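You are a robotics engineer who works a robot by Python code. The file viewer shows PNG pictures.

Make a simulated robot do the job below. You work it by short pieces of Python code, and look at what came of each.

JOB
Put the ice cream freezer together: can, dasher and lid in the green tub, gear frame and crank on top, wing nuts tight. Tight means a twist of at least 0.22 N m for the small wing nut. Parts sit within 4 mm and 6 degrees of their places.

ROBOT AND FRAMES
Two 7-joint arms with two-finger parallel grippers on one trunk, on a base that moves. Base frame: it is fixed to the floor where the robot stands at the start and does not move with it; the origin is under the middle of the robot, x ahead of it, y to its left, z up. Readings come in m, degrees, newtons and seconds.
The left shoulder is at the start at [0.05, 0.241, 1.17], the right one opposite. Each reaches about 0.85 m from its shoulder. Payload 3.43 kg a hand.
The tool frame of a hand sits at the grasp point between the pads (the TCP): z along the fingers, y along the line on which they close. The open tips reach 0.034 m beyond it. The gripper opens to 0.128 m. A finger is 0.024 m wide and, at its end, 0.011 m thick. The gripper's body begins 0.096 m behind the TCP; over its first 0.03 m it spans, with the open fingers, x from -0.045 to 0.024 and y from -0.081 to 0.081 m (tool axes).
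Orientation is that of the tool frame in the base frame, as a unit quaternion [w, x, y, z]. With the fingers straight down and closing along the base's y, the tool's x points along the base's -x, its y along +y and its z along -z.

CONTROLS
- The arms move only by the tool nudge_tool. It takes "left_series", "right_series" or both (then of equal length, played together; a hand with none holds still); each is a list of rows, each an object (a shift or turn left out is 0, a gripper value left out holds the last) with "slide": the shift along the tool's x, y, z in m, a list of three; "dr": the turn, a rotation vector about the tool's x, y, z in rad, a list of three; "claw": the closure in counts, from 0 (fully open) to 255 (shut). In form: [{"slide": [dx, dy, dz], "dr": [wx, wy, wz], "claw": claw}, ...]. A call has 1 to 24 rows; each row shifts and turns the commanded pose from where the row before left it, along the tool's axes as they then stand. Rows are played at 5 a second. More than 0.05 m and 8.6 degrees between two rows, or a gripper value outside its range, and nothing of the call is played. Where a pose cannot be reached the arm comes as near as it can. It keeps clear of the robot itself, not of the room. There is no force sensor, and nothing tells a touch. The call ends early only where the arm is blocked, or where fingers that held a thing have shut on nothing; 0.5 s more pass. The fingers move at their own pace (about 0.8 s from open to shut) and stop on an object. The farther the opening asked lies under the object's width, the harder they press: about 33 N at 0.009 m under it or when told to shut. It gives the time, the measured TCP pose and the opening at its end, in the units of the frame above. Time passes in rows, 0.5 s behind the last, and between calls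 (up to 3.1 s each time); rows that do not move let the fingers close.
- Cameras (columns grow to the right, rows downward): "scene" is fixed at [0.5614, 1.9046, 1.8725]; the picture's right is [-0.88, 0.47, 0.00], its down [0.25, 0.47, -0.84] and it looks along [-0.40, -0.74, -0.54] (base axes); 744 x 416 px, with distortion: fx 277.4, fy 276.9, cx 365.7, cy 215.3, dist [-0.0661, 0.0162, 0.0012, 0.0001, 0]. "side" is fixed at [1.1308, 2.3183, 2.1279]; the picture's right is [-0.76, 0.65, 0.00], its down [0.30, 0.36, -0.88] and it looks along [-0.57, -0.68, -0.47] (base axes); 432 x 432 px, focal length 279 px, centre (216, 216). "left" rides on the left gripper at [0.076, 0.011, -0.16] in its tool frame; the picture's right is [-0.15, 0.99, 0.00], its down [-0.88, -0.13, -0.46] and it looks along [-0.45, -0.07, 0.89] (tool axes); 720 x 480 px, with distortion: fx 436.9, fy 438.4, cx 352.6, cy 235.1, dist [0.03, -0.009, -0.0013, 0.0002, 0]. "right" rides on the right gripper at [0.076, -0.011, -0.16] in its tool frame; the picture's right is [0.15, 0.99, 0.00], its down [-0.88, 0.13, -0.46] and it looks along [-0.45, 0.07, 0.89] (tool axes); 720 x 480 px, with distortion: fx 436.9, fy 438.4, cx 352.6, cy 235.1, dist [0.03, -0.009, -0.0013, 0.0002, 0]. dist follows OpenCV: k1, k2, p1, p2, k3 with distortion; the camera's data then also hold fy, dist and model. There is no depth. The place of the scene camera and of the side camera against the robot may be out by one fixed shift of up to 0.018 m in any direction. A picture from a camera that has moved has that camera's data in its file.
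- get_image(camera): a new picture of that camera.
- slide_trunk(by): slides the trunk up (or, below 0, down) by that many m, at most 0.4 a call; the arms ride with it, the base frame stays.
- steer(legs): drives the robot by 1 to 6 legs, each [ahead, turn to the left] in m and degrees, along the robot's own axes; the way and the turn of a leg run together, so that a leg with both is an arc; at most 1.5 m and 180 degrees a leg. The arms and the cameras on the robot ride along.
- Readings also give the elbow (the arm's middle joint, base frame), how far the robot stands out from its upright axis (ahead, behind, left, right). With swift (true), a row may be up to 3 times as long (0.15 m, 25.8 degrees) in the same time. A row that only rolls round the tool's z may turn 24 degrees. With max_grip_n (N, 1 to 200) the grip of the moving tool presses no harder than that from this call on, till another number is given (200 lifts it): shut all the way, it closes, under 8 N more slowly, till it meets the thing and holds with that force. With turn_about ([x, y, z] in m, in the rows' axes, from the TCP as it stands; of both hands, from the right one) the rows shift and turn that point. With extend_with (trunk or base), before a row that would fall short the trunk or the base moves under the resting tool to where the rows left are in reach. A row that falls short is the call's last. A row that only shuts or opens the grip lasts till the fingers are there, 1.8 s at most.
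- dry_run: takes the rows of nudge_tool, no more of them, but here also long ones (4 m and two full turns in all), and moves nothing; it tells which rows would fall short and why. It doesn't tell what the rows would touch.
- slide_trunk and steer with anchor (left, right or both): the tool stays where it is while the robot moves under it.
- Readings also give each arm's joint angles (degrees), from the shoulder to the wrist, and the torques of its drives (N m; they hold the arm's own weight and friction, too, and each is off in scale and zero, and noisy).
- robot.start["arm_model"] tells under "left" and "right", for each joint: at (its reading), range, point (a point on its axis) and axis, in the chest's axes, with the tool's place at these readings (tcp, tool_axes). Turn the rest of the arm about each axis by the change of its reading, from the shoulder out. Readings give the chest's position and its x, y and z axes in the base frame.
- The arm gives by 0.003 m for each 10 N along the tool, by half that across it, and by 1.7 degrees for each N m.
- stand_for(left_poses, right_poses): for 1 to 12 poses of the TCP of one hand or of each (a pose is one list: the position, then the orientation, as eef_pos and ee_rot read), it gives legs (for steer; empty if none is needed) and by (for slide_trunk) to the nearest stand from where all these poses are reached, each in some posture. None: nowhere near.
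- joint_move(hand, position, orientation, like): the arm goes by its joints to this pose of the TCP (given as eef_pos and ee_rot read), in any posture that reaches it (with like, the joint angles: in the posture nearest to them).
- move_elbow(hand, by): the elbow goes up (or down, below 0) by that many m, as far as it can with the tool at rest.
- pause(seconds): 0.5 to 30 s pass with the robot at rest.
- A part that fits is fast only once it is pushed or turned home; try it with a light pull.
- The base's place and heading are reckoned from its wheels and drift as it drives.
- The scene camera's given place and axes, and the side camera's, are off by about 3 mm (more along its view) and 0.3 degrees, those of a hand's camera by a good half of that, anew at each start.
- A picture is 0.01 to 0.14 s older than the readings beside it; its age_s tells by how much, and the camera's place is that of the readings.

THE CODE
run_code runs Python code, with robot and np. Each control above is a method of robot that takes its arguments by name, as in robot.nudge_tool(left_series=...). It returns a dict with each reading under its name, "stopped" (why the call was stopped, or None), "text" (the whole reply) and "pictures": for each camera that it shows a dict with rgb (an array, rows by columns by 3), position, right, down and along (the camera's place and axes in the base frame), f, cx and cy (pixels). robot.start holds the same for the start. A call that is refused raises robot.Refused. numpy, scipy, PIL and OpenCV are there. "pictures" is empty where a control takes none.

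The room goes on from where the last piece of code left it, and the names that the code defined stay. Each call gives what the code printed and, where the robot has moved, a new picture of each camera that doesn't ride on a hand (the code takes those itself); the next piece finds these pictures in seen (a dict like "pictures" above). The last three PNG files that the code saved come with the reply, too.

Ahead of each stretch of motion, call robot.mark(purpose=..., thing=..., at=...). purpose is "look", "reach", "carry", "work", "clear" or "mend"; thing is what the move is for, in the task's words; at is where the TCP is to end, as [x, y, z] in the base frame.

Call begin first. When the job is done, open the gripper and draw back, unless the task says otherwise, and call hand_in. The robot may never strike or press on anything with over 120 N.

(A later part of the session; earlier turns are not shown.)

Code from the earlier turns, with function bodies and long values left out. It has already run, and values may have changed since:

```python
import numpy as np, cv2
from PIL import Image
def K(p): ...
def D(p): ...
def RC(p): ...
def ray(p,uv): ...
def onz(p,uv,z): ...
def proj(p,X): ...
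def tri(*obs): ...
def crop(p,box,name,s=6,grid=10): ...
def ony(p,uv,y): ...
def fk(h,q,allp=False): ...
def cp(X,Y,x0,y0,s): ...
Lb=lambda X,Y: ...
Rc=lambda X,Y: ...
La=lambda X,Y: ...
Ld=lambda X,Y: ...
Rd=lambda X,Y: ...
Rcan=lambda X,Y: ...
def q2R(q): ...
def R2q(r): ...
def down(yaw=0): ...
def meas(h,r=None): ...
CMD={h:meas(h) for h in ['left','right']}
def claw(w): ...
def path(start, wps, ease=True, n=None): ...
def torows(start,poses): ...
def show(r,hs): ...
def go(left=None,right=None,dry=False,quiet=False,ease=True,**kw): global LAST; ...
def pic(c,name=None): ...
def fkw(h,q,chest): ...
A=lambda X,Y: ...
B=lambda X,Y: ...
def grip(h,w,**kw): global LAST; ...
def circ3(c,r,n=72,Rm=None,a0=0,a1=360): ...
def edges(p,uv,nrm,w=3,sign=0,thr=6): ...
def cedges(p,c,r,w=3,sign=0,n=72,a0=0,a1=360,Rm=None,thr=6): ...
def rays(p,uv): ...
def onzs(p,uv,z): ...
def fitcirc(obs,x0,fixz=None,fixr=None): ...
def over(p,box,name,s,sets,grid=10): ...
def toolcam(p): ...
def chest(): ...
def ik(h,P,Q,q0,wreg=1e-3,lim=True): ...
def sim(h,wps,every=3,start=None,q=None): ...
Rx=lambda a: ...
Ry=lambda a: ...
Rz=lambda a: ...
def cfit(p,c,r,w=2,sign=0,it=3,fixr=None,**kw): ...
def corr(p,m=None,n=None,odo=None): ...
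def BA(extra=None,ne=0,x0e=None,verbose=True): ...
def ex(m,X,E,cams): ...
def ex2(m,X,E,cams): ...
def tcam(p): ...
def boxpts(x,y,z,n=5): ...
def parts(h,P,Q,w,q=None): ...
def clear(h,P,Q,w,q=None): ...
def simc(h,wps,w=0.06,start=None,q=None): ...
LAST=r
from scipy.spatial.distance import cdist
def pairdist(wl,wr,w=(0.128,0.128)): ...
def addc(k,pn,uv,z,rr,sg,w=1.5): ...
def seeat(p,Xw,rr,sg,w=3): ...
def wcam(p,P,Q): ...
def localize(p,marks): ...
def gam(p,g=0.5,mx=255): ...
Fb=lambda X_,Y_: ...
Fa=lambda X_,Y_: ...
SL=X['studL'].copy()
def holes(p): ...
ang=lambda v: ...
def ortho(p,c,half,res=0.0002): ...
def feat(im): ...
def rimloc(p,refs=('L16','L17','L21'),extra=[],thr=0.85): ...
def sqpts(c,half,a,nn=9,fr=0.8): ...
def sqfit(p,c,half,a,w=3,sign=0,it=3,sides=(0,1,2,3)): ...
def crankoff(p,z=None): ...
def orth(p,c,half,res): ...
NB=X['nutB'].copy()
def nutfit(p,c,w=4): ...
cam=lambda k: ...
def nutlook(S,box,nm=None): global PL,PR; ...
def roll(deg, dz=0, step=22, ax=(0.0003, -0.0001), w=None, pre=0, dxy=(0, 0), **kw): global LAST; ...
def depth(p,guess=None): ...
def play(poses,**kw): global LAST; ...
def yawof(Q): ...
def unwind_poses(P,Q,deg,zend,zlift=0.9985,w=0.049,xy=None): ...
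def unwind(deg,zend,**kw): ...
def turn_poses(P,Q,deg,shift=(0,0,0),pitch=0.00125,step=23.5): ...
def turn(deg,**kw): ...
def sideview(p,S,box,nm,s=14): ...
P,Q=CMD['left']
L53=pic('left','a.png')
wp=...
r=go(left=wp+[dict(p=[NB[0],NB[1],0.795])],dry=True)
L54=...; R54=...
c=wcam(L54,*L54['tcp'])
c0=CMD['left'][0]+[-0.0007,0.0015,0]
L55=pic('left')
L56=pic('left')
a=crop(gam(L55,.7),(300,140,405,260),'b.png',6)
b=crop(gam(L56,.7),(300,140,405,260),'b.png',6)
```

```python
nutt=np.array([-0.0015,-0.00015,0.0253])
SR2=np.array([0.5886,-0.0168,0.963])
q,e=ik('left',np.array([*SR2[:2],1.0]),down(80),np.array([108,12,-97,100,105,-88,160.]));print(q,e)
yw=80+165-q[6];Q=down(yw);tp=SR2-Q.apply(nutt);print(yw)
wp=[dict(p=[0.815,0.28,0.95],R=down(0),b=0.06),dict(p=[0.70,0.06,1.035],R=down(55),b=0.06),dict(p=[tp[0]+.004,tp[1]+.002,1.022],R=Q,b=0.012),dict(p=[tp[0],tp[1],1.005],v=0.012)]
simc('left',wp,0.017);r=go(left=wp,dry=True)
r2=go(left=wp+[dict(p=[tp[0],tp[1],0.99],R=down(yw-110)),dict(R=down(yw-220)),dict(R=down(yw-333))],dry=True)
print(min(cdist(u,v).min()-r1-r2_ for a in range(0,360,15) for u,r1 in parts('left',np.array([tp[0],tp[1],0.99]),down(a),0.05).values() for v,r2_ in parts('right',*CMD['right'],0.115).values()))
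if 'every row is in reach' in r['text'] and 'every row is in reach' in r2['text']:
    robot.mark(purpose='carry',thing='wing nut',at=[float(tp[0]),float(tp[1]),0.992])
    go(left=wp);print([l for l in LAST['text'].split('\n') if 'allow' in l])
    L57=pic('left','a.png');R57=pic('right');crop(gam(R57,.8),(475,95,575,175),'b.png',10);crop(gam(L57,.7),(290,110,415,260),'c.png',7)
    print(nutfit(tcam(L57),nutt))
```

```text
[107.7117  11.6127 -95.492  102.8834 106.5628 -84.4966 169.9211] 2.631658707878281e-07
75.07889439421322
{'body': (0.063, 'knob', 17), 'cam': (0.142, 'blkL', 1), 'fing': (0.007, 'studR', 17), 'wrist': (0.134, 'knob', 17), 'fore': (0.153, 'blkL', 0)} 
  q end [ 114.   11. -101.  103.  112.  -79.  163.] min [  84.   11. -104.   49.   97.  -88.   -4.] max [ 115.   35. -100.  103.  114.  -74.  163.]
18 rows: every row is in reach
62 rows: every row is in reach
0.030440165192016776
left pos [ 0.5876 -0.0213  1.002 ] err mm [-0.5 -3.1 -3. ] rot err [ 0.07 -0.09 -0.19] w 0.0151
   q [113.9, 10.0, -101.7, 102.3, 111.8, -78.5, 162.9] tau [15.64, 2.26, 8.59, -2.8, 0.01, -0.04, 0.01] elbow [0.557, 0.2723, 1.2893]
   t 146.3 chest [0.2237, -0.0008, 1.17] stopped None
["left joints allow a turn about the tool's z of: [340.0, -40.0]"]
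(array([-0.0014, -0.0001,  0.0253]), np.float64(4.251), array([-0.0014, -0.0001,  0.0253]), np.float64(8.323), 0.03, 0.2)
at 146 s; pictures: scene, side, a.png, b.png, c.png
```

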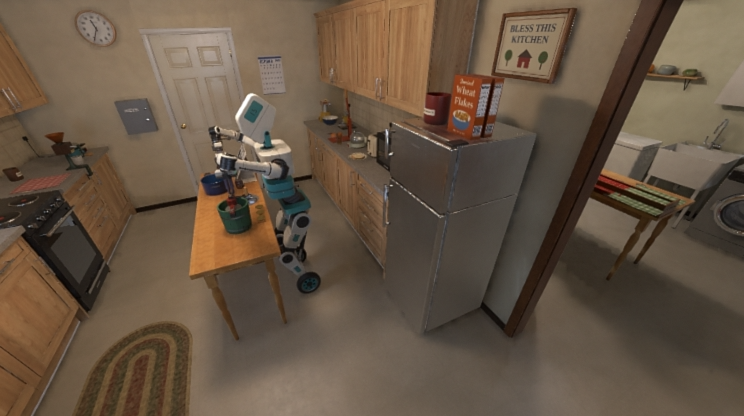

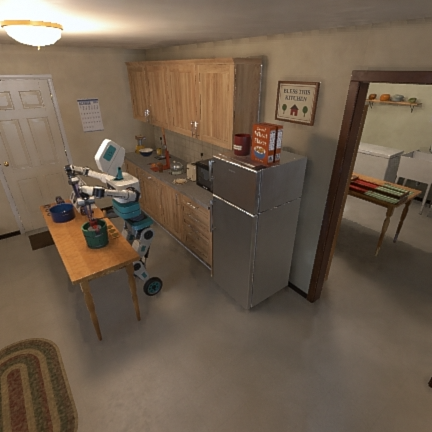

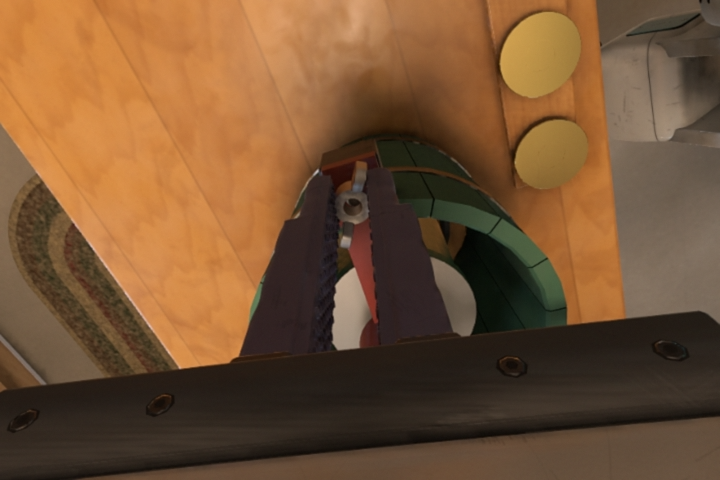

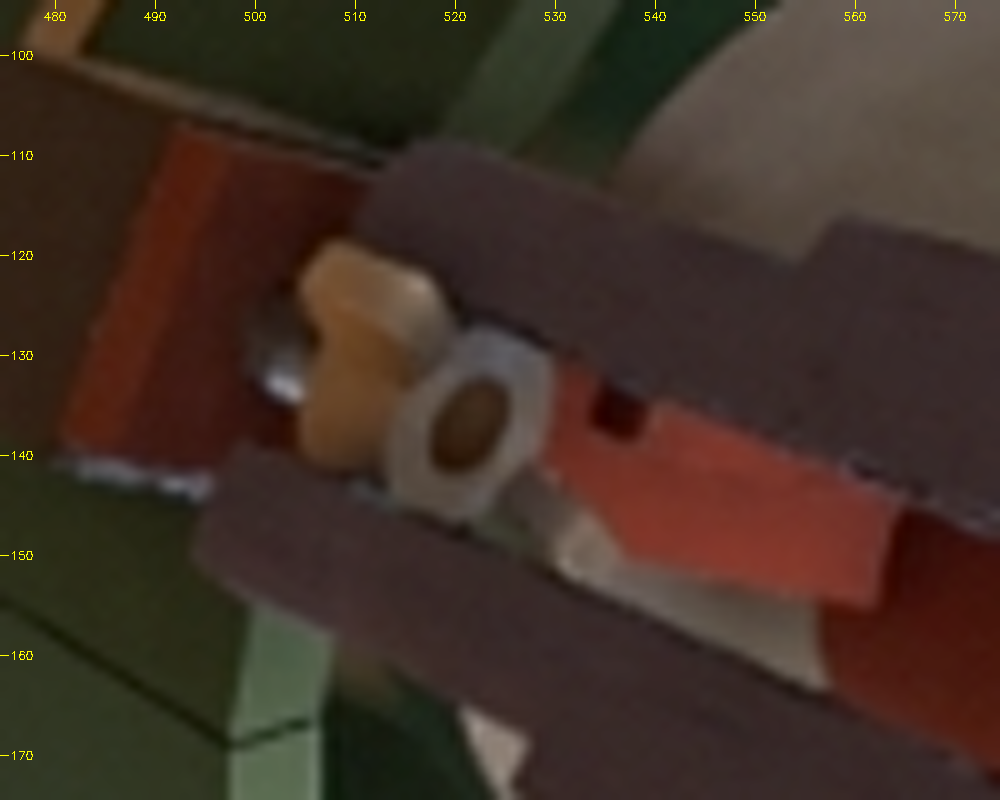

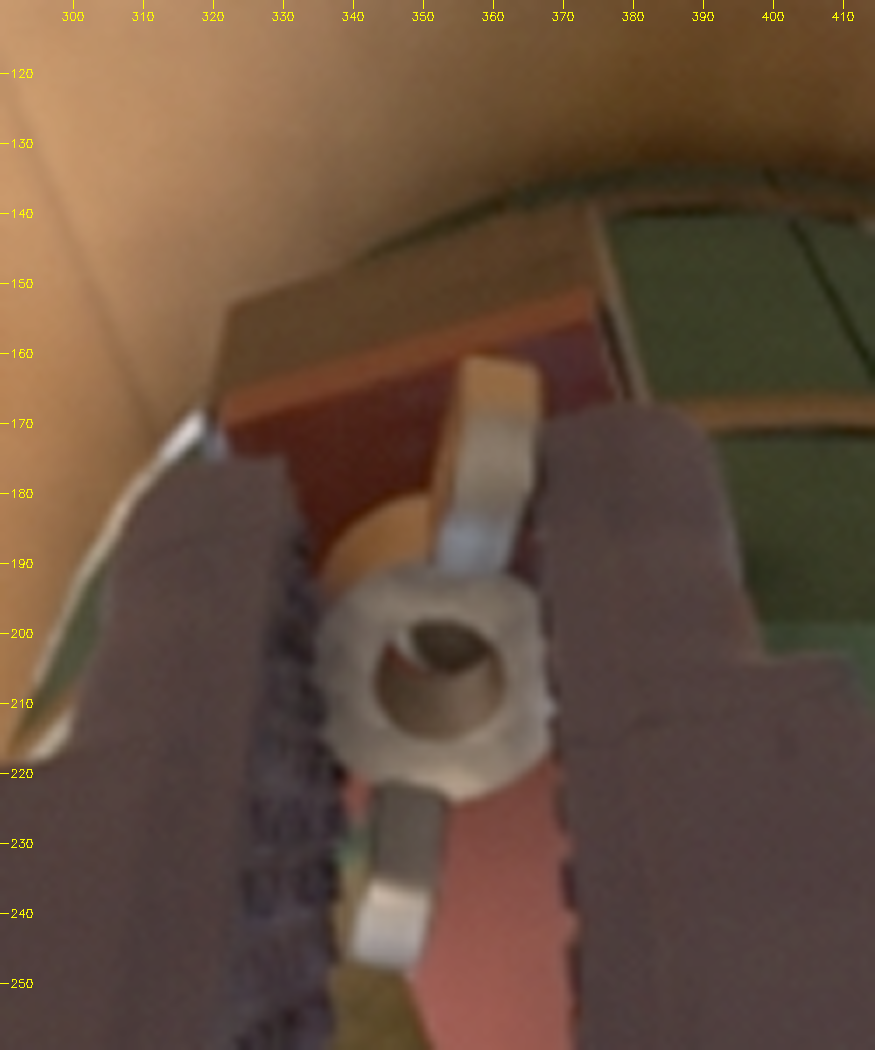

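```python
def imshift(a,b,box):
    x0,y0,x1,y1=box;f=lambda p:feat(cv2.resize(p['rgb'][y0:y1,x0:x1],None,fx=4,fy=4,interpolation=cv2.INTER_CUBIC))
    s=cv2.matchTemplate(f(b),f(a)[16:-16,16:-16],cv2.TM_CCOEFF_NORMED);i,j=np.unravel_index(s.argmax(),s.shape);return np.array([j-16,i-16])/4,s.max()
c54=corr(R54);us=proj(c54,seeat(c54,onz(c54,(511,132),0.963),.0031,-1,1.5)[0])[0]
sh=imshift(R54,R57,(480,155,530,190));print(us,sh,imshift(R54,R57,(470,30,580,95)))
cl=wcam(L57,*L57['tcp']);cr=corr(R57)
Sx=tri((cl,(354.2,199.4)),(cr,us+sh[0]));Nx=tri((cl,proj(tcam(L57),[-0.0014,-0.0001,0.0253])[0]),(cr,(521.5,136.9)))
print(Sx,Nx,(Nx[0]-Sx[0])*1000)
P,Q=L57['tcp'];print(P+Q.apply(nutt),onz(cl,(354.2,199.4),0.963))
# plate end corners for a cross-check
for z in (0.950,):
    a=onz(cl,cp(224,428,290,110,7),z);b=onz(cl,cp(594,318,290,110,7),z);u=(a-b)/np.linalg.norm(a-b);print(np.linalg.norm(a-b),ang(u),0.5*(a+b)+Rz(90).apply(u)*0.0147+u*0.0012)
```

```text
[512.8378 132.8655] (array([0.  , 0.25]), np.float32(0.86657536)) (array([0., 0.]), np.float32(0.931015))
(array([ 0.5879, -0.0188,  0.9661]), [array([-0.6,  0.2]), array([ 0.1, -0.3])]) (array([ 0.5877, -0.0209,  0.979 ]), [array([-0.,  0.]), array([ 0., -0.])]) [-0.2026 -2.0442 12.8942]
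[ 0.5882 -0.0199  0.9767] [ 0.5881 -0.0176  0.963 ]
0.027298928713606237 -6.55905725948234 [ 0.5883 -0.0172  0.95  ]
at 146 s; pictures: none, as the robot has not moved
```

```python
c0=CMD['left'][0]+[0.0001,0.0021,0]
go(left=[dict(p=c0+[0,0,-0.0007],n=1,b=0.0003),dict(p=c0+[0,0,-0.0055],v=0.0025)],ease=False)
BXR=(475,95,565,175)
def look2(box=BXR):
    PL=pic('left');PR=pic('right')
    a=crop(gam(PL,.7),(300,140,405,260),'a.png',6);b=crop(gam(PR,.7),box,'a.png',9);Image.fromarray(np.hstack([a,b])).save('a.png')
    try: print(depth(PL))
    except Exception as e: print('no depth')
    print([l for l in LAST['text'].split('\n') if 'allow' in l],'yaw',round(yawof(CMD['left'][1]),1),CMD['left'][0])
    return PL,PR
L58,R58=look2()
```

```text
left pos [ 0.5883 -0.0168  0.9982] err mm [ 0.1 -0.7 -1.3] rot err [ 0.07 -0.09 -0.19] w 0.0151
   q [113.6, 10.7, -102.0, 102.9, 111.3, -78.2, 162.8] tau [15.59, 1.17, 8.52, -2.93, -0.04, -0.1, -0.01] elbow [0.5568, 0.277, 1.2882]
   t 147.2 chest [0.2238, -0.0008, 1.17] stopped None
no depth
["left joints allow a turn about the tool's z of: [340.0, -10.0]"] yaw 75.1 [ 0.5882 -0.0161  0.9995]
at 147 s; pictures: scene, side, a.png
```

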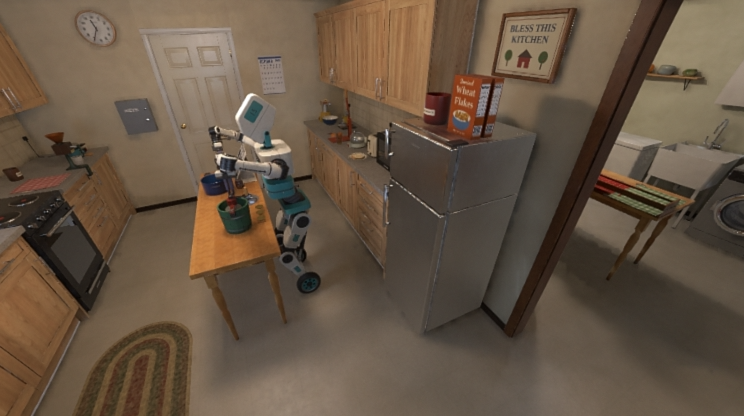

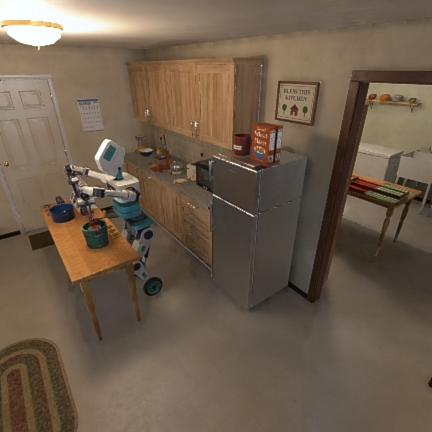

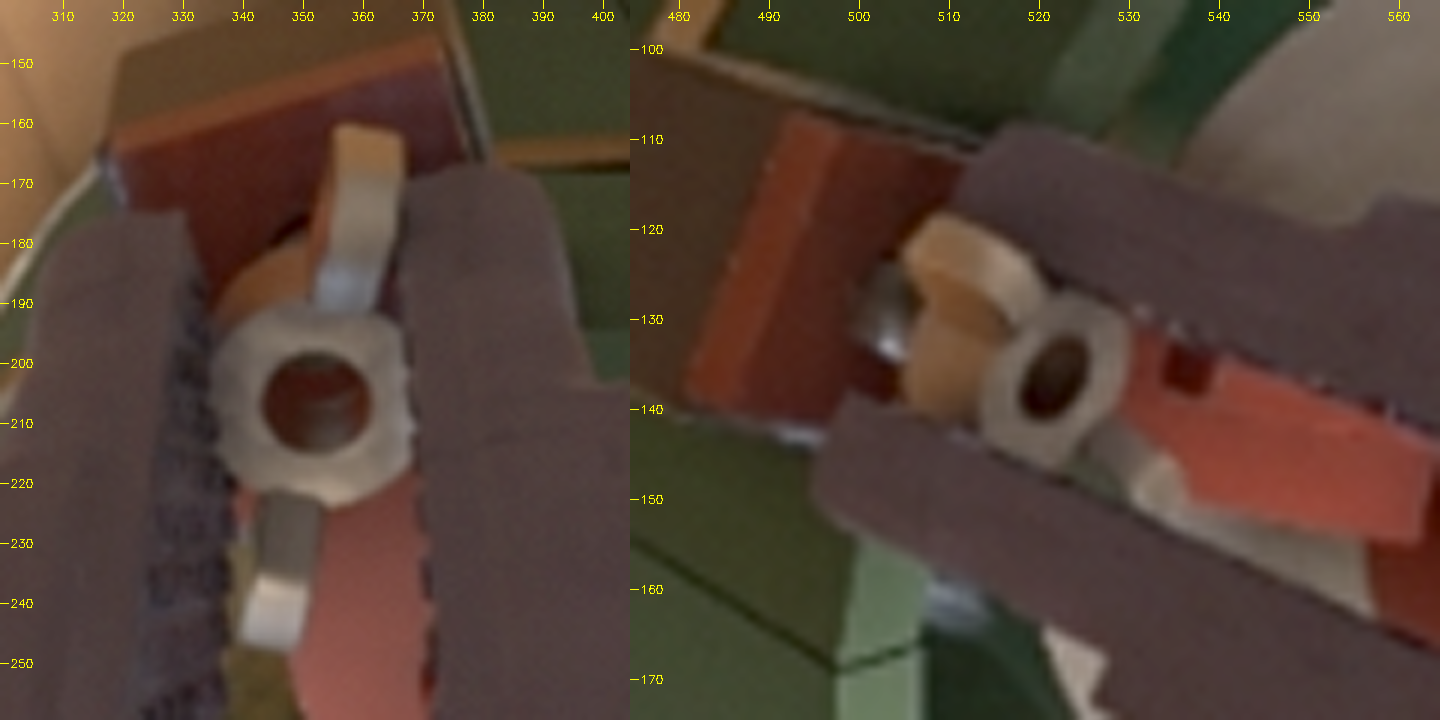

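```python
def plateshift(pa,pb):
    ca_=wcam(pa,*pa['tcp']);cb=wcam(pb,*pb['tcp']);out=[]
    for uv in (cp(224,428,290,110,7),cp(594,318,290,110,7)):
        Xw=onz(ca_,uv,0.950);a,_=ortho(ca_,Xw,0.008);b,_=ortho(cb,Xw,0.008)
        s=cv2.matchTemplate(b.astype(np.float32),a[25:-25,22:-34].astype(np.float32),cv2.TM_CCOEFF_NORMED);i,j=np.unravel_index(s.argmax(),s.shape);out.append(((i-25)*.2,(j-22)*.2,s.max()))
    return np.array(out)
ps=plateshift(L57,L58);print(ps)
P,Q=L58['tcp'];print((P+Q.apply(nutt)-[0.5882,-0.0175,0.963])*1000-[*ps[:,:2].mean(0),0])
cl=wcam(L58,P,Q);a=onz(cl,cp(112,156,300,140,6),.95);b=onz(cl,cp(440,60,300,140,6),.95);u=(a-b)/np.linalg.norm(a-b);print(np.linalg.norm(a-b),ang(u),0.5*(a+b)+Rz(90).apply(u)*0.0147+u*0.0012)
```

```text
[[0.6    2.     0.7525]
 [0.2    0.8    0.8862]]
[0.2761 0.7398 9.9026]
0.02752506572582147 -6.9100200557309135 [ 0.5886 -0.0167  0.95  ]
at 147 s; pictures: none, as the robot has not moved
```

```python
c0=CMD['left'][0]+[-0.0001,-0.0007,0]
go(left=[dict(p=c0+[0,0,-0.001],n=1,b=0.0003),dict(p=c0+[0,0,-0.0085],v=0.0027)],ease=False)
L59,R59=look2()
```

```text
left pos [ 0.5885 -0.0177  0.9931] err mm [ 0.4 -0.9  2.1] rot err [ 0.07 -0.09 -0.19] w 0.0151
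   q [112.9, 10.4, -102.5, 103.1, 110.5, -77.6, 163.1] tau [12.44, 0.92, 4.6, -2.19, -0.37, -0.24, 0.06] elbow [0.5584, 0.2758, 1.2863]
   t 148.2 chest [0.2233, -0.001, 1.1701] stopped None
('hole', array([-1.38, -0.12]), 'stud below nut top mm', np.float64(3.81), (0.06, 24))
["left joints allow a turn about the tool's z of: [340.0, -10.0]"] yaw 75.1 [ 0.5881 -0.0168  0.991 ]
at 148 s; pictures: scene, side, a.png
```

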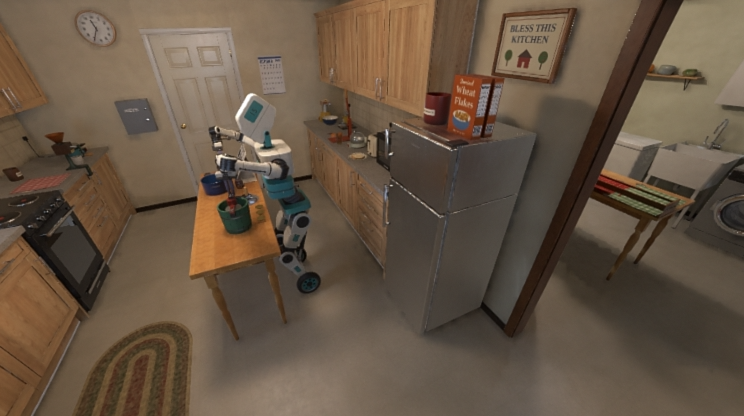

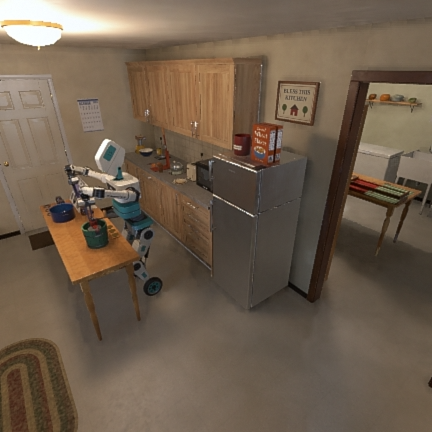

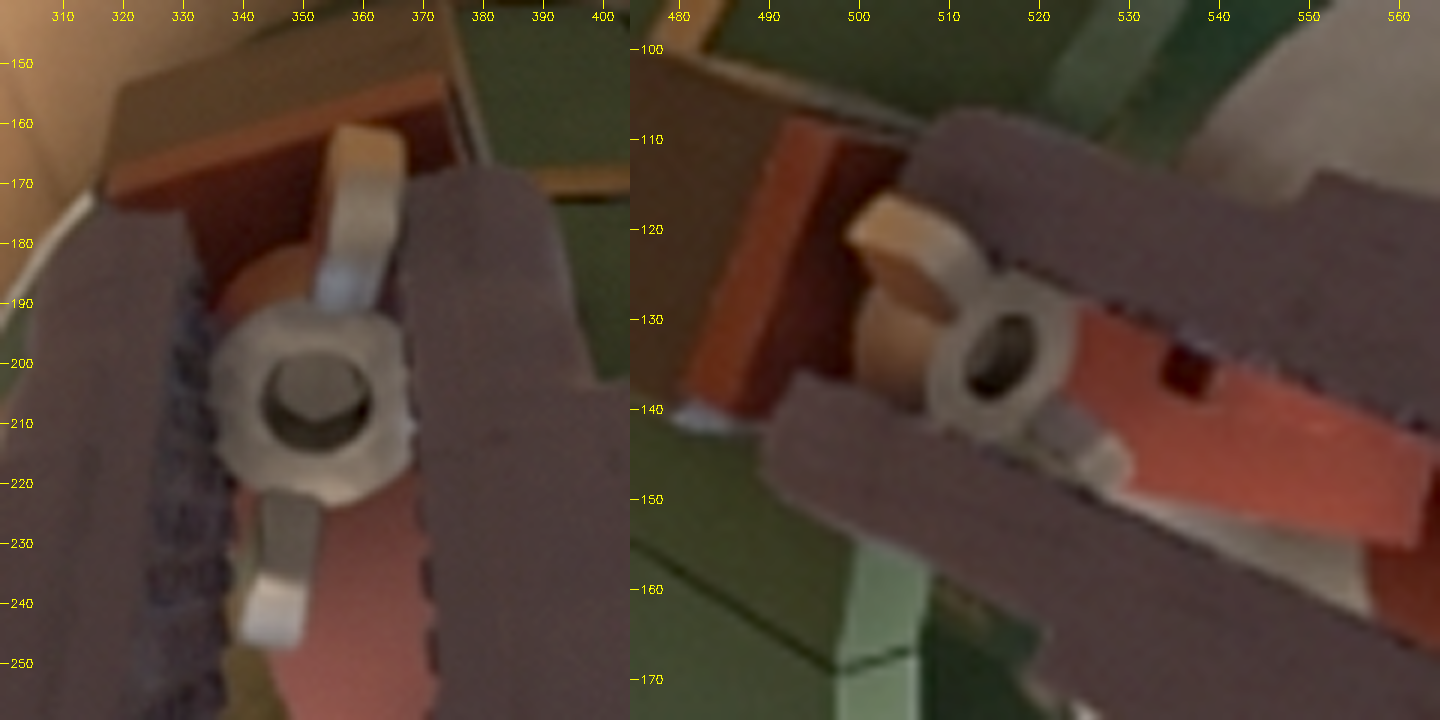

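```python
robot.mark(purpose='work',thing='wing nut',at=[0.5885,-0.0158,0.991])
roll(331,0.0007,step=23,ax=(-0.0014,-0.0001))
L60,R60=look2()
```

```text
left pos [ 0.5879 -0.0183  0.9923] err mm [-0.9 -1.4  2. ] rot err [0.   0.   0.05] w 0.0151
   q [94.6, 11.5, -84.2, 103.0, 95.9, -95.4, -163.5] tau [14.72, 0.85, 6.56, -0.99, -0.37, -0.38, -0.07] elbow [0.5815, 0.2803, 1.1969]
   t 151.8 chest [0.2221, -0.0014, 1.1712] stopped None
('hole', array([-1.39, -0.14]), 'stud below nut top mm', np.float64(2.68), (0.05, 24))
["left joints allow a turn about the tool's z of: [0.0, -340.0]"] yaw 104.1 [ 0.5888 -0.0169  0.9903]
at 152 s; pictures: scene, side, a.png
```

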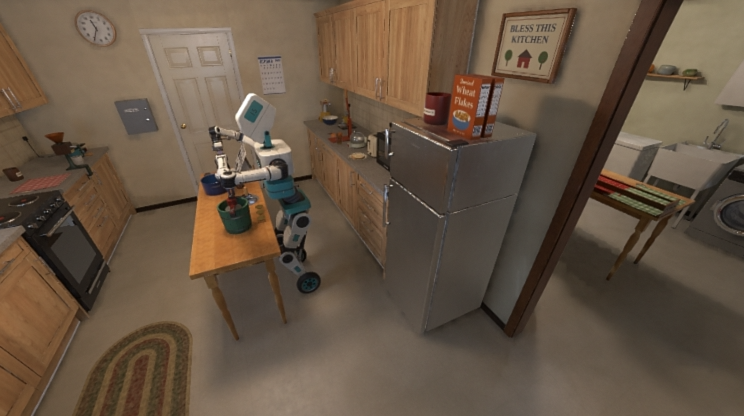

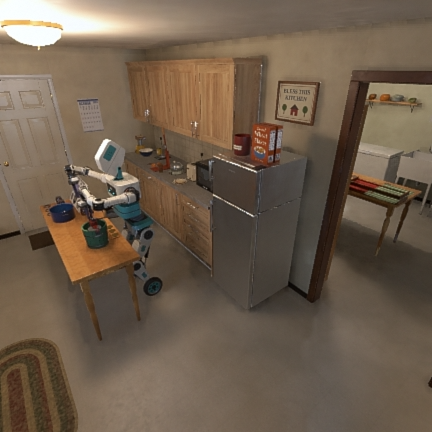

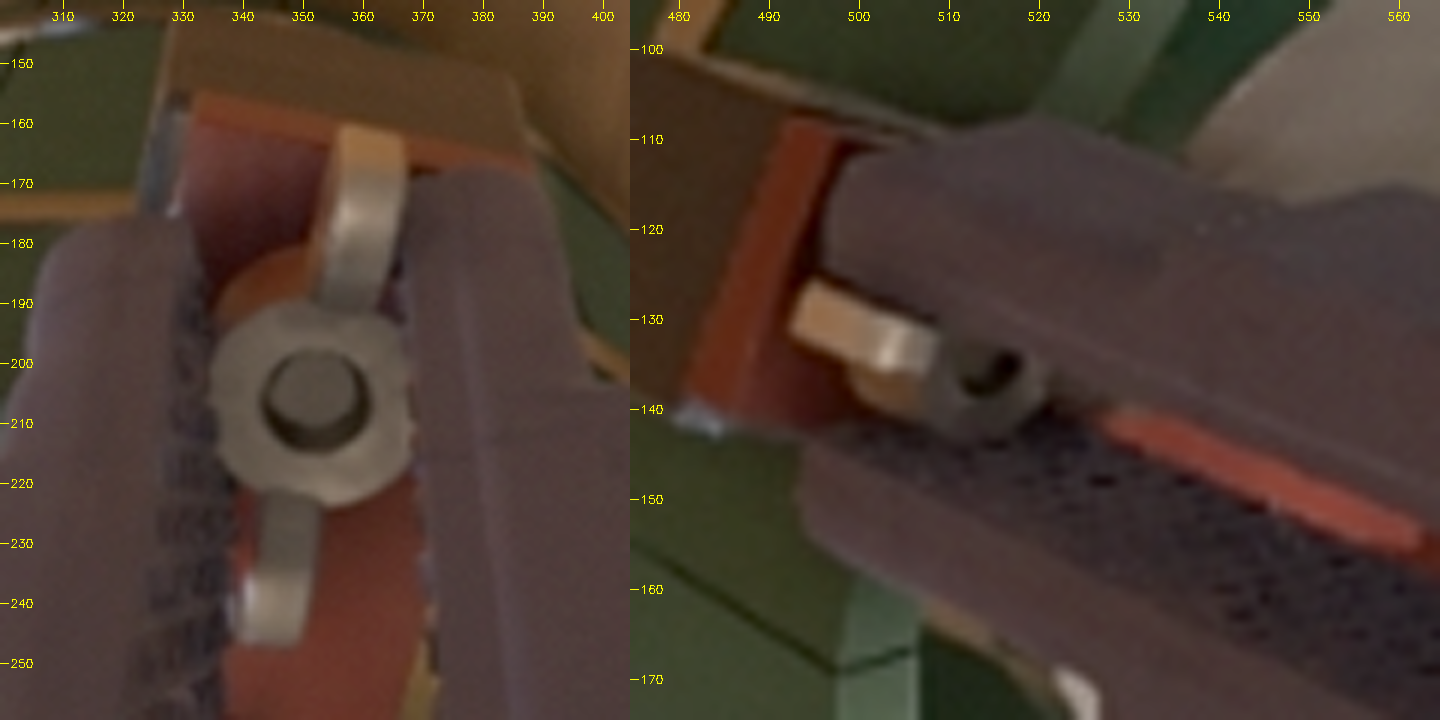

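```python
def wingang(p,c):
    t=tcam(p);a=np.arange(-60,61,1.0);return None
def cycle(U,T,ztop,step=23.5,xy=None,gain=0.7):
    unwind(U,ztop+0.0263,zlift=0.9995,xy=xy)
    p=pic('left');zt=float(np.clip(0.5*(p['tcp'][0][2]-ztop)+0.5*0.0256,0.0245,0.027))
    c=nutfit(tcam(p),[0,0,zt],5)[2];print('nut in tool',c*1000)
    d=CMD['left'][1].apply([c[0],c[1]+0.00015,0])*gain
    assert np.linalg.norm(d)<0.003
    if np.linalg.norm(d)<0.0004: d=np.zeros(3)
    crop(gam(p,.7),(300,140,405,260),'b.png',4)
    play(turn_poses(*CMD['left'],T,shift=d,step=step))
    return p
nutt=np.array([0,-0.00015,0.0255])
robot.mark(purpose='work',thing='wing nut',at=[0.5885,-0.017,0.990])
L61=cycle(334,335,0.9657,xy=(0.5885,-0.016))
L62,R62=look2()
```

```text
left pos [ 0.588  -0.0169  0.9908] err mm [-0.5 -0.9 -1.2] rot err [ 0.23 -0.11  0.06] w 0.0486
   q [115.5, 9.7, -105.5, 103.1, 112.8, -75.1, 165.4] tau [15.31, 1.97, 8.6, -3.11, -0.01, -0.01, 0.0] elbow [0.5542, 0.274, 1.2984]
   t 156.0 chest [0.2232, -0.0008, 1.1702] stopped None
nut in tool [ 0.5499 -0.1924 25.35  ]
left pos [ 0.5881 -0.0184  0.9896] err mm [-0.4 -2.4 -1.2] rot err [-0.21 -0.27 -0.42] w 0.0149
   q [94.7, 11.8, -84.5, 103.5, 95.7, -94.9, -164.8] tau [15.38, 1.98, 6.94, -0.17, -0.03, -1.01, -0.05] elbow [0.5818, 0.2824, 1.1984]
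   t 160.5 chest [0.223, -0.0012, 1.1699] stopped None
('hole', array([-0.72, -0.07]), 'stud below nut top mm', np.float64(1.49), (0.04, 24))
["left joints allow a turn about the tool's z of: [0.0, -360.0]"] yaw 103.1 [ 0.5885 -0.016   0.9908]
at 160 s; pictures: scene, side, b.png, a.png
```

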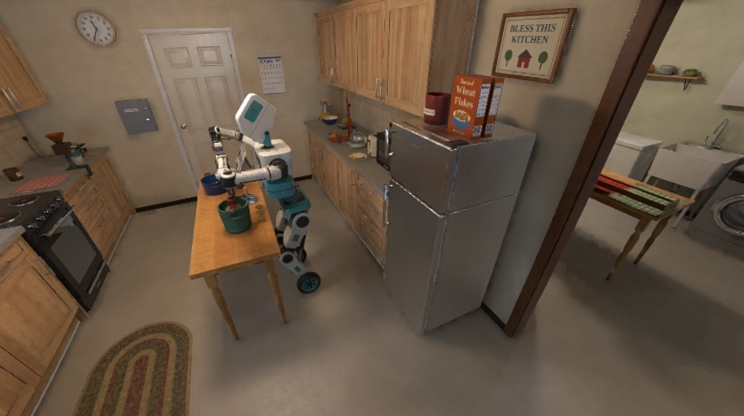

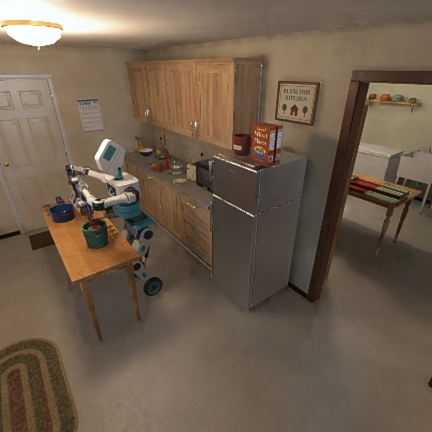

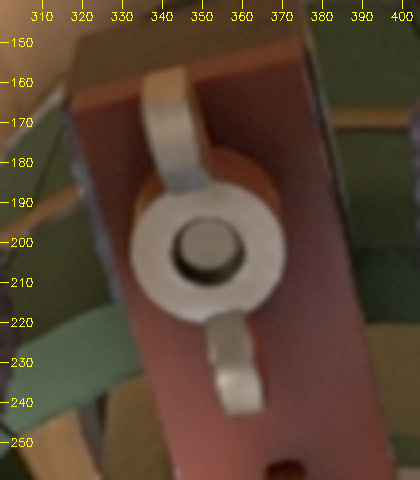

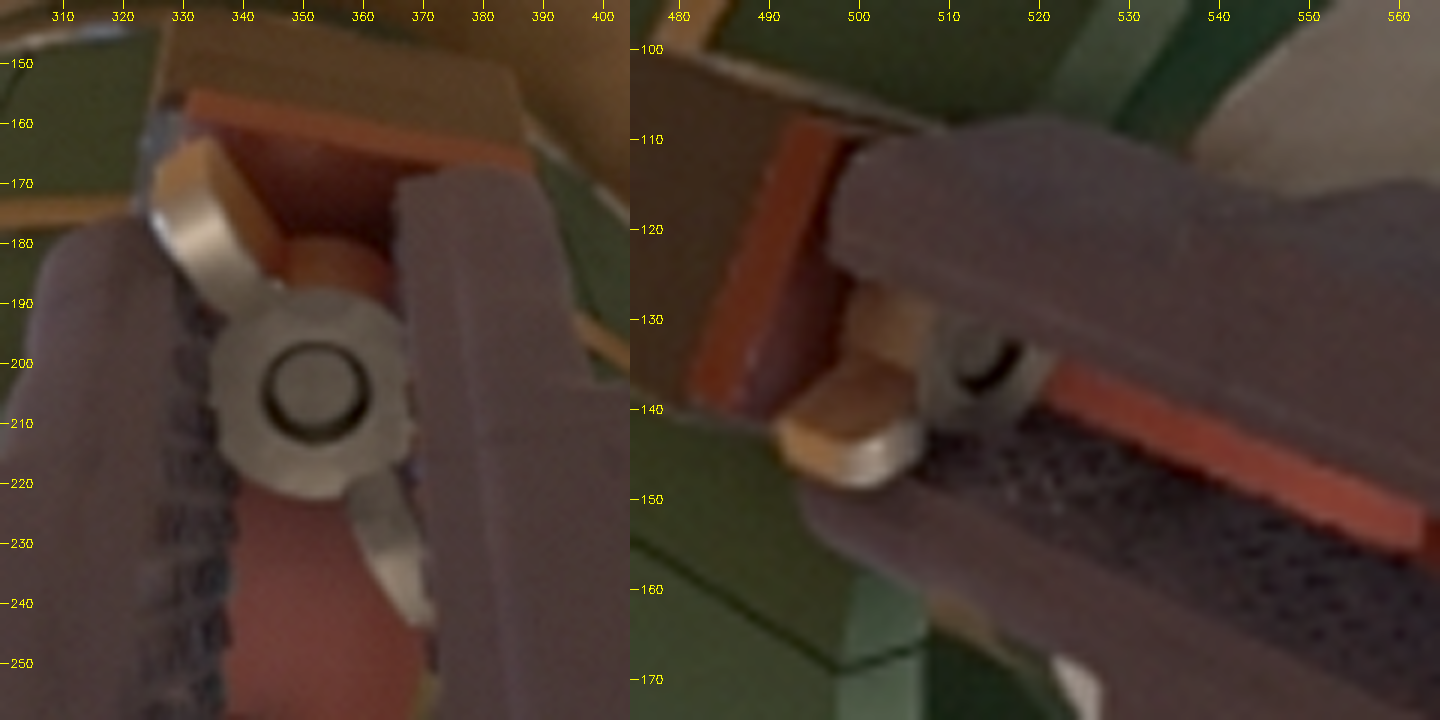

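```python
def turn_poses(P,Q,deg,shift=(0,0,0),pitch=0.00125,step=23.5):
    P=P+np.array(shift);poses=[(P,Q,0.0),(P,Q,0.0)]
    if np.any(shift): poses=[(P,Q,None)]+poses
    N=int(np.ceil(deg/step));wg=np.r_[.5,np.ones(N-1),.5]
    for u in np.cumsum(wg)/wg.sum(): poses.append((P-[0,0,pitch*deg*u/360],Q*Rz(deg*u),0.0))
    return poses
robot.mark(purpose='work',thing='wing nut',at=[0.5885,-0.017,0.988])
L63=cycle(224,224,0.9645,xy=(0.5885,-0.0165),gain=0.5)
L64,R64=look2();Image.open('a.png').save('c.png')
assert abs(LAST['left_joint torques'][6])<0.2 and LAST['left_gripper_width']<0.017
L65=cycle(335,335,0.9637,gain=0.5)
L66,R66=look2()
```

```text
left pos [ 0.5883 -0.0178  0.99  ] err mm [-0.2 -1.3 -0.8] rot err [ 0.44 -0.13  0.29] w 0.0487
   q [107.4, 11.4, -97.5, 103.4, 105.8, -82.8, 57.4] tau [15.83, 1.15, 9.07, -1.67, -0.05, -0.03, -0.02] elbow [0.5701, 0.2791, 1.2574]
   t 163.7 chest [0.2216, -0.0013, 1.1712] stopped None
nut in tool [-1.3613 -1.3848 25.55  ]
left pos [ 0.5876 -0.0173  0.9884] err mm [-1.1  0.1 -1.6] rot err [0.23 0.11 0.16] w 0.015
   q [95.2, 11.6, -85.3, 103.2, 96.4, -94.6, -164.5] tau [16.56, -0.18, 10.1, -1.77, -0.66, 0.36, -0.04] elbow [0.5803, 0.2829, 1.1986]
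   t 167.3 chest [0.2215, -0.0009, 1.171] stopped None
('hole', array([ 0.12, -0.12]), 'stud below nut top mm', np.float64(0.82), (0.03, 24))
["left joints allow a turn about the tool's z of: [0.0, -360.0]"] yaw 103.1 [ 0.5887 -0.0174  0.99  ]
left pos [ 0.5887 -0.0188  0.9893] err mm [-0.  -1.4 -0.7] rot err [ 0.31 -0.19  0.31] w 0.049
   q [119.7, 8.0, -110.0, 103.1, 116.6, -70.6, 163.8] tau [15.07, 2.64, 7.02, -2.9, -0.09, 0.0, -0.04] elbow [0.548, 0.2616, 1.3178]
   t 171.6 chest [0.2216, -0.0013, 1.1712] stopped None
nut in tool [-1.1327  0.072  25.6   ]
left pos [ 0.589  -0.0173  0.9875] err mm [ 0.3 -0.5 -1.3] rot err [ 0.39  0.13 -0.  ] w 0.0159
   q [96.7, 11.5, -87.0, 102.9, 97.4, -93.2, -164.9] tau [18.12, 1.44, 9.85, -2.04, -0.78, 0.26, -0.05] elbow [0.578, 0.2813, 1.2092]
   t 176.2 chest [0.2213, -0.0012, 1.1707] stopped None
('hole', array([-0.76, -0.12]), 'stud below nut top mm', np.float64(-0.03), (0.05, 24))
["left joints allow a turn about the tool's z of: [0.0, -360.0]"] yaw 103.1 [ 0.5887 -0.0168  0.9888]
at 176 s; pictures: scene, side, c.png, b.png, a.png
```

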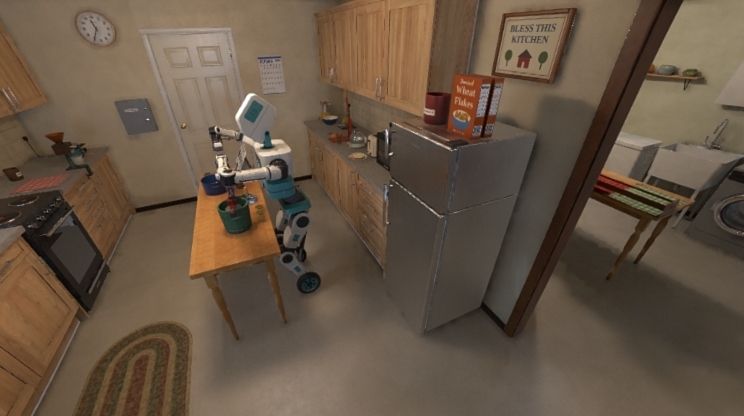

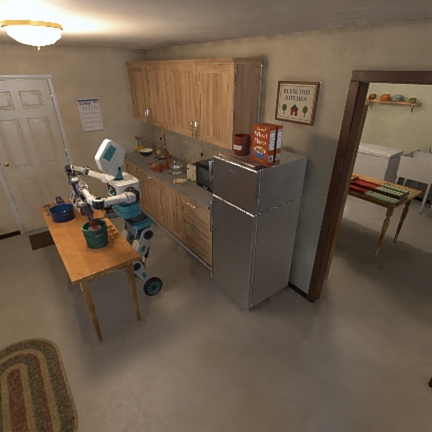

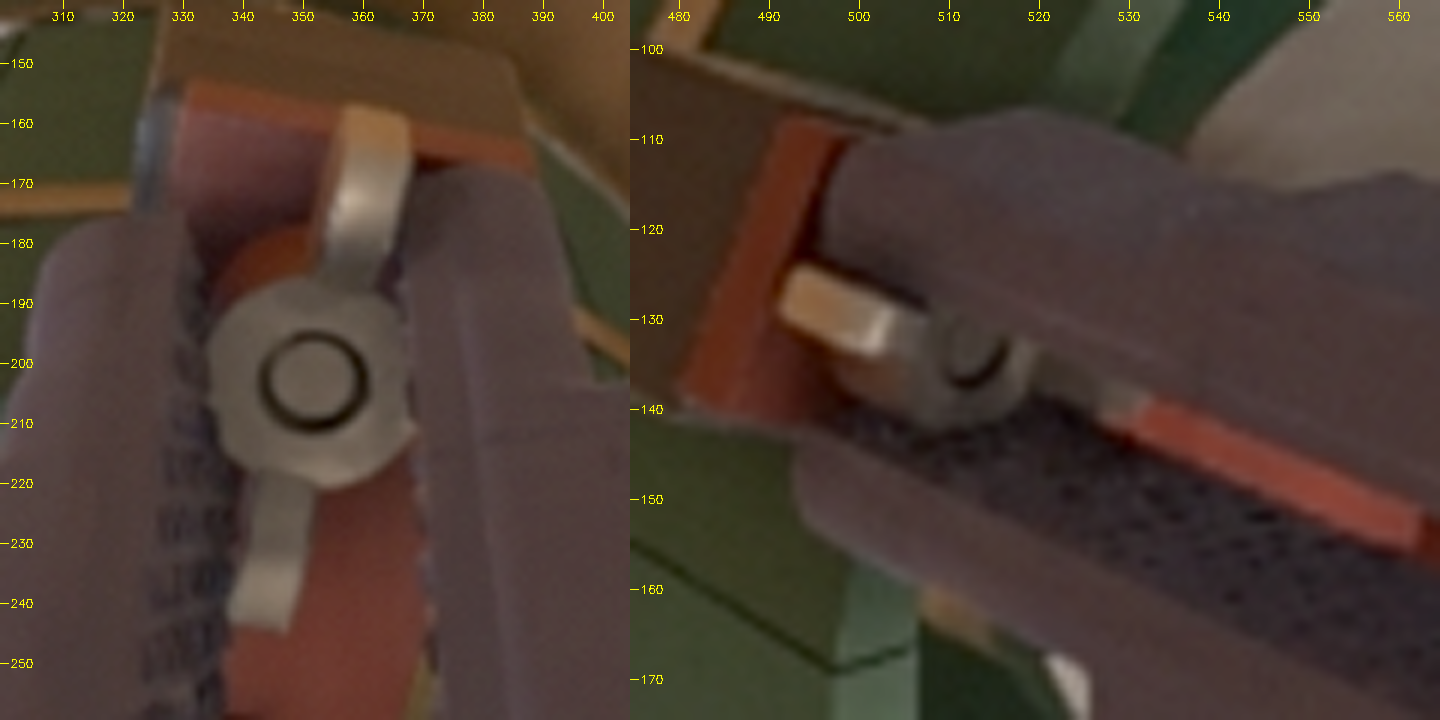

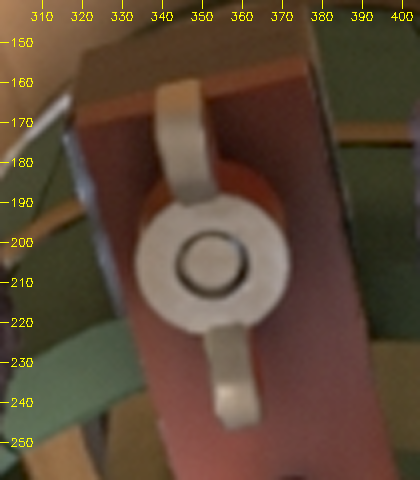

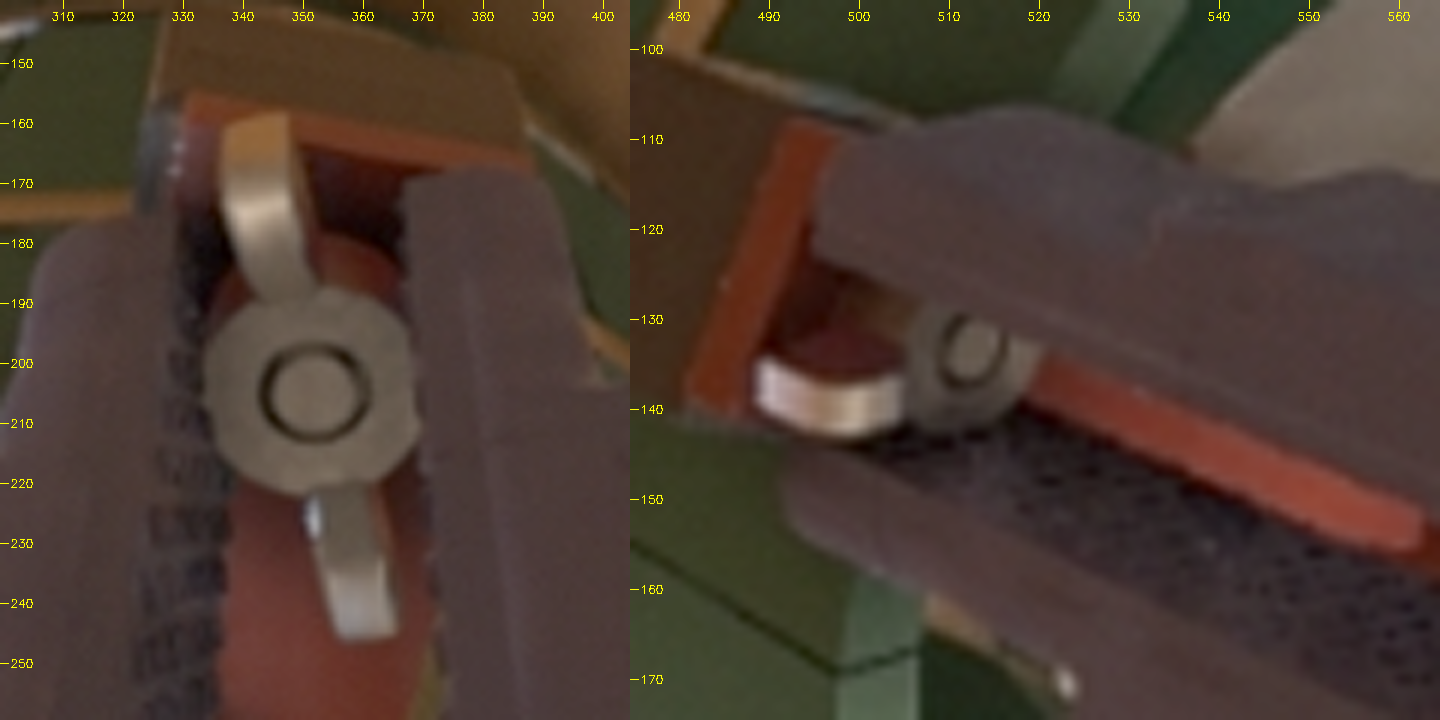

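```python
robot.mark(purpose='work',thing='wing nut',at=[0.5885,-0.017,0.987])
unwind(335,0.9886,zlift=0.9995,xy=(0.5885,-0.0166))
L67=pic('left');c=nutfit(tcam(L67),[0,0,0.0255],5)[2];print(c*1000);crop(gam(L67,.7),(300,140,405,260),'b.png',4)
d=CMD['left'][1].apply([c[0],c[1]+0.00015,0])*0.5
if np.linalg.norm(d)<0.0004: d=np.zeros(3)
play(turn_poses(*CMD['left'],228,shift=d),max_grip_n=15)
L68,R68=look2()
```

```text
left pos [ 0.5875 -0.0173  0.9877] err mm [-1.  -0.7 -0.9] rot err [0.02 0.16 0.31] w 0.0487
   q [122.3, 7.2, -113.0, 103.1, 119.6, -67.6, 161.9] tau [15.14, 2.86, 7.55, -3.36, -0.09, 0.01, 0.05] elbow [0.5384, 0.2607, 1.3295]
   t 180.5 chest [0.2217, -0.0011, 1.1708] stopped None
[-0.6321  0.8017 25.5   ]
left pos [ 0.5876 -0.0182  0.9871] err mm [-0.5 -2.  -0.7] rot err [0.   0.   0.19] w 0.0151
   q [101.8, 11.8, -92.3, 103.4, 101.2, -87.6, -58.4] tau [16.27, 1.24, 6.84, -1.45, -0.45, -0.55, -0.09] elbow [0.5752, 0.2835, 1.2342]
   t 186.0 chest [0.2215, -0.0014, 1.1709] stopped None
('hole', array([-0.53, -0.16]), 'stud below nut top mm', np.float64(-0.31), (0.02, 24))
["left joints allow a turn about the tool's z of: [110.0, -270.0]"] yaw -149.9 [ 0.5881 -0.0162  0.9878]
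at 186 s; pictures: scene, side, b.png, a.png
```

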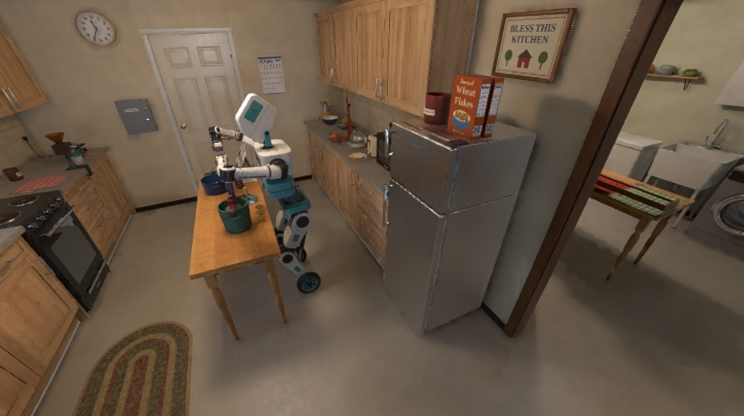

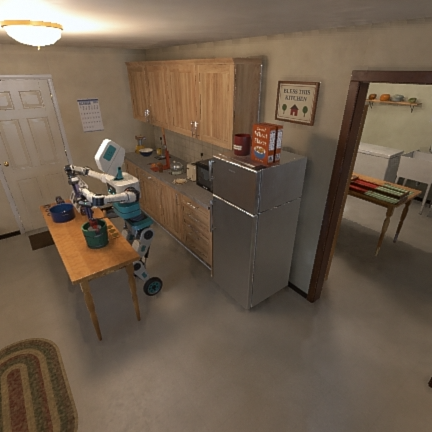

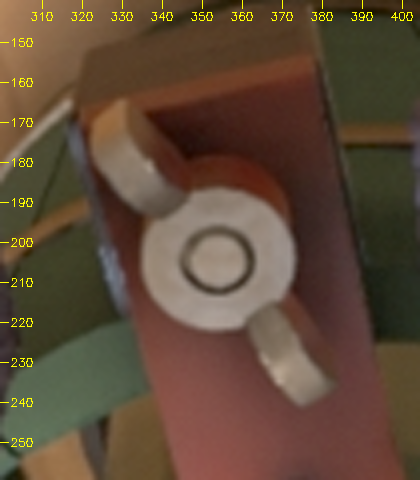

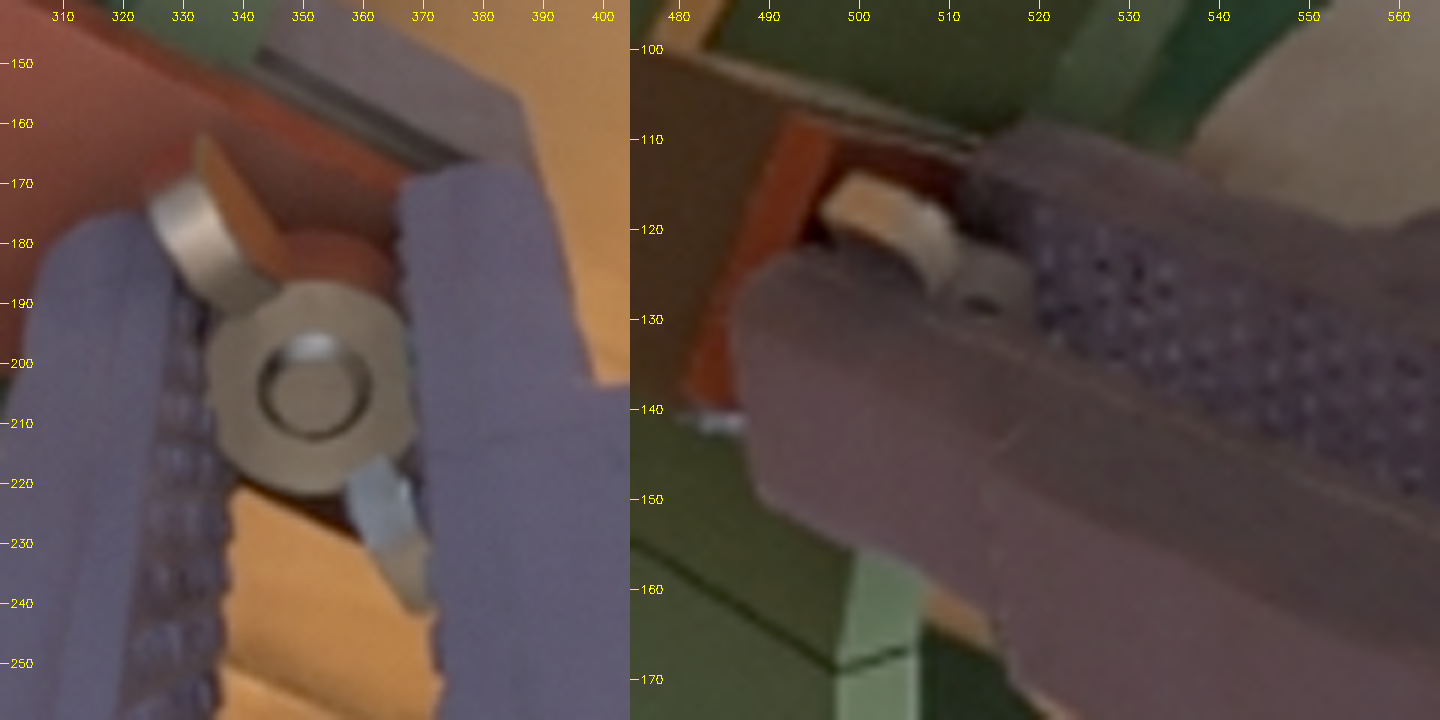

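```python
robot.mark(purpose='work',thing='wing nut',at=[0.5885,-0.017,0.987])
tot=0
while tot<100:
    tau=LAST['left_joint torques'][6]
    if tau<-0.6: break
    st=16 if tau>-0.3 else 9
    P,Q=CMD['left'];r=play([(P-[0,0,0.00125*st/360],Q*Rz(st),0.0)]);tot+=st
    print('>>',tot,LAST['left_joint torques'][6],LAST['left_gripper_width'])
    if r['stopped']: break
L69,R69=look2()
```

```text
left pos [ 0.5877 -0.018   0.9871] err mm [-0.4 -1.8 -0.7] rot err [-0.23 -0.03  0.51] w 0.0153
   q [101.1, 12.0, -91.6, 103.5, 100.7, -88.1, -74.0] tau [15.1, 2.03, 7.19, -1.09, -0.48, -0.56, -0.33] elbow [0.5772, 0.2838, 1.2297]
   t 186.5 chest [0.2215, -0.0016, 1.1712] stopped None
>> 16 -0.33 0.0153
left pos [ 0.5877 -0.018   0.9871] err mm [-0.4 -1.8 -0.6] rot err [0.   0.   0.77] w 0.0158
   q [100.4, 12.1, -90.9, 103.4, 100.3, -88.7, -82.7] tau [15.42, 2.38, 6.62, -1.35, -0.4, -0.97, -0.41] elbow [0.5749, 0.2856, 1.2253]
   t 187.1 chest [0.2235, -0.0009, 1.1714] stopped None
>> 25 -0.41 0.0158
left pos [ 0.5878 -0.018   0.9871] err mm [-0.3 -1.8 -0.6] rot err [-0.11  0.12  1.17] w 0.0163
   q [100.9, 12.1, -91.4, 103.3, 100.8, -88.3, -91.5] tau [16.33, 1.62, 7.46, -0.79, -0.34, -0.75, -0.5] elbow [0.5772, 0.283, 1.2256]
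   t 187.6 chest [0.2221, -0.0001, 1.1696] stopped None
>> 34 -0.5 0.0163
left pos [ 0.5881 -0.018   0.9872] err mm [ 0.  -1.8 -0.5] rot err [ 0.11 -0.01  1.56] w 0.0171
   q [100.3, 11.9, -90.8, 103.3, 100.2, -89.1, -99.9] tau [15.8, 0.07, 8.54, 0.28, 0.27, -0.49, -0.76] elbow [0.5796, 0.2827, 1.2253]
   t 188.3 chest [0.2226, 0.0001, 1.1696] stopped None
>> 43 -0.76 0.0171
('hole', array([-0.9 ,  0.04]), 'stud below nut top mm', np.float64(-0.3), (0.06, 24))
["left joints allow a turn about the tool's z of: [70.0, -310.0]"] yaw 167.1 [ 0.5881 -0.0162  0.9877]
at 188 s; pictures: scene, side, a.png
```

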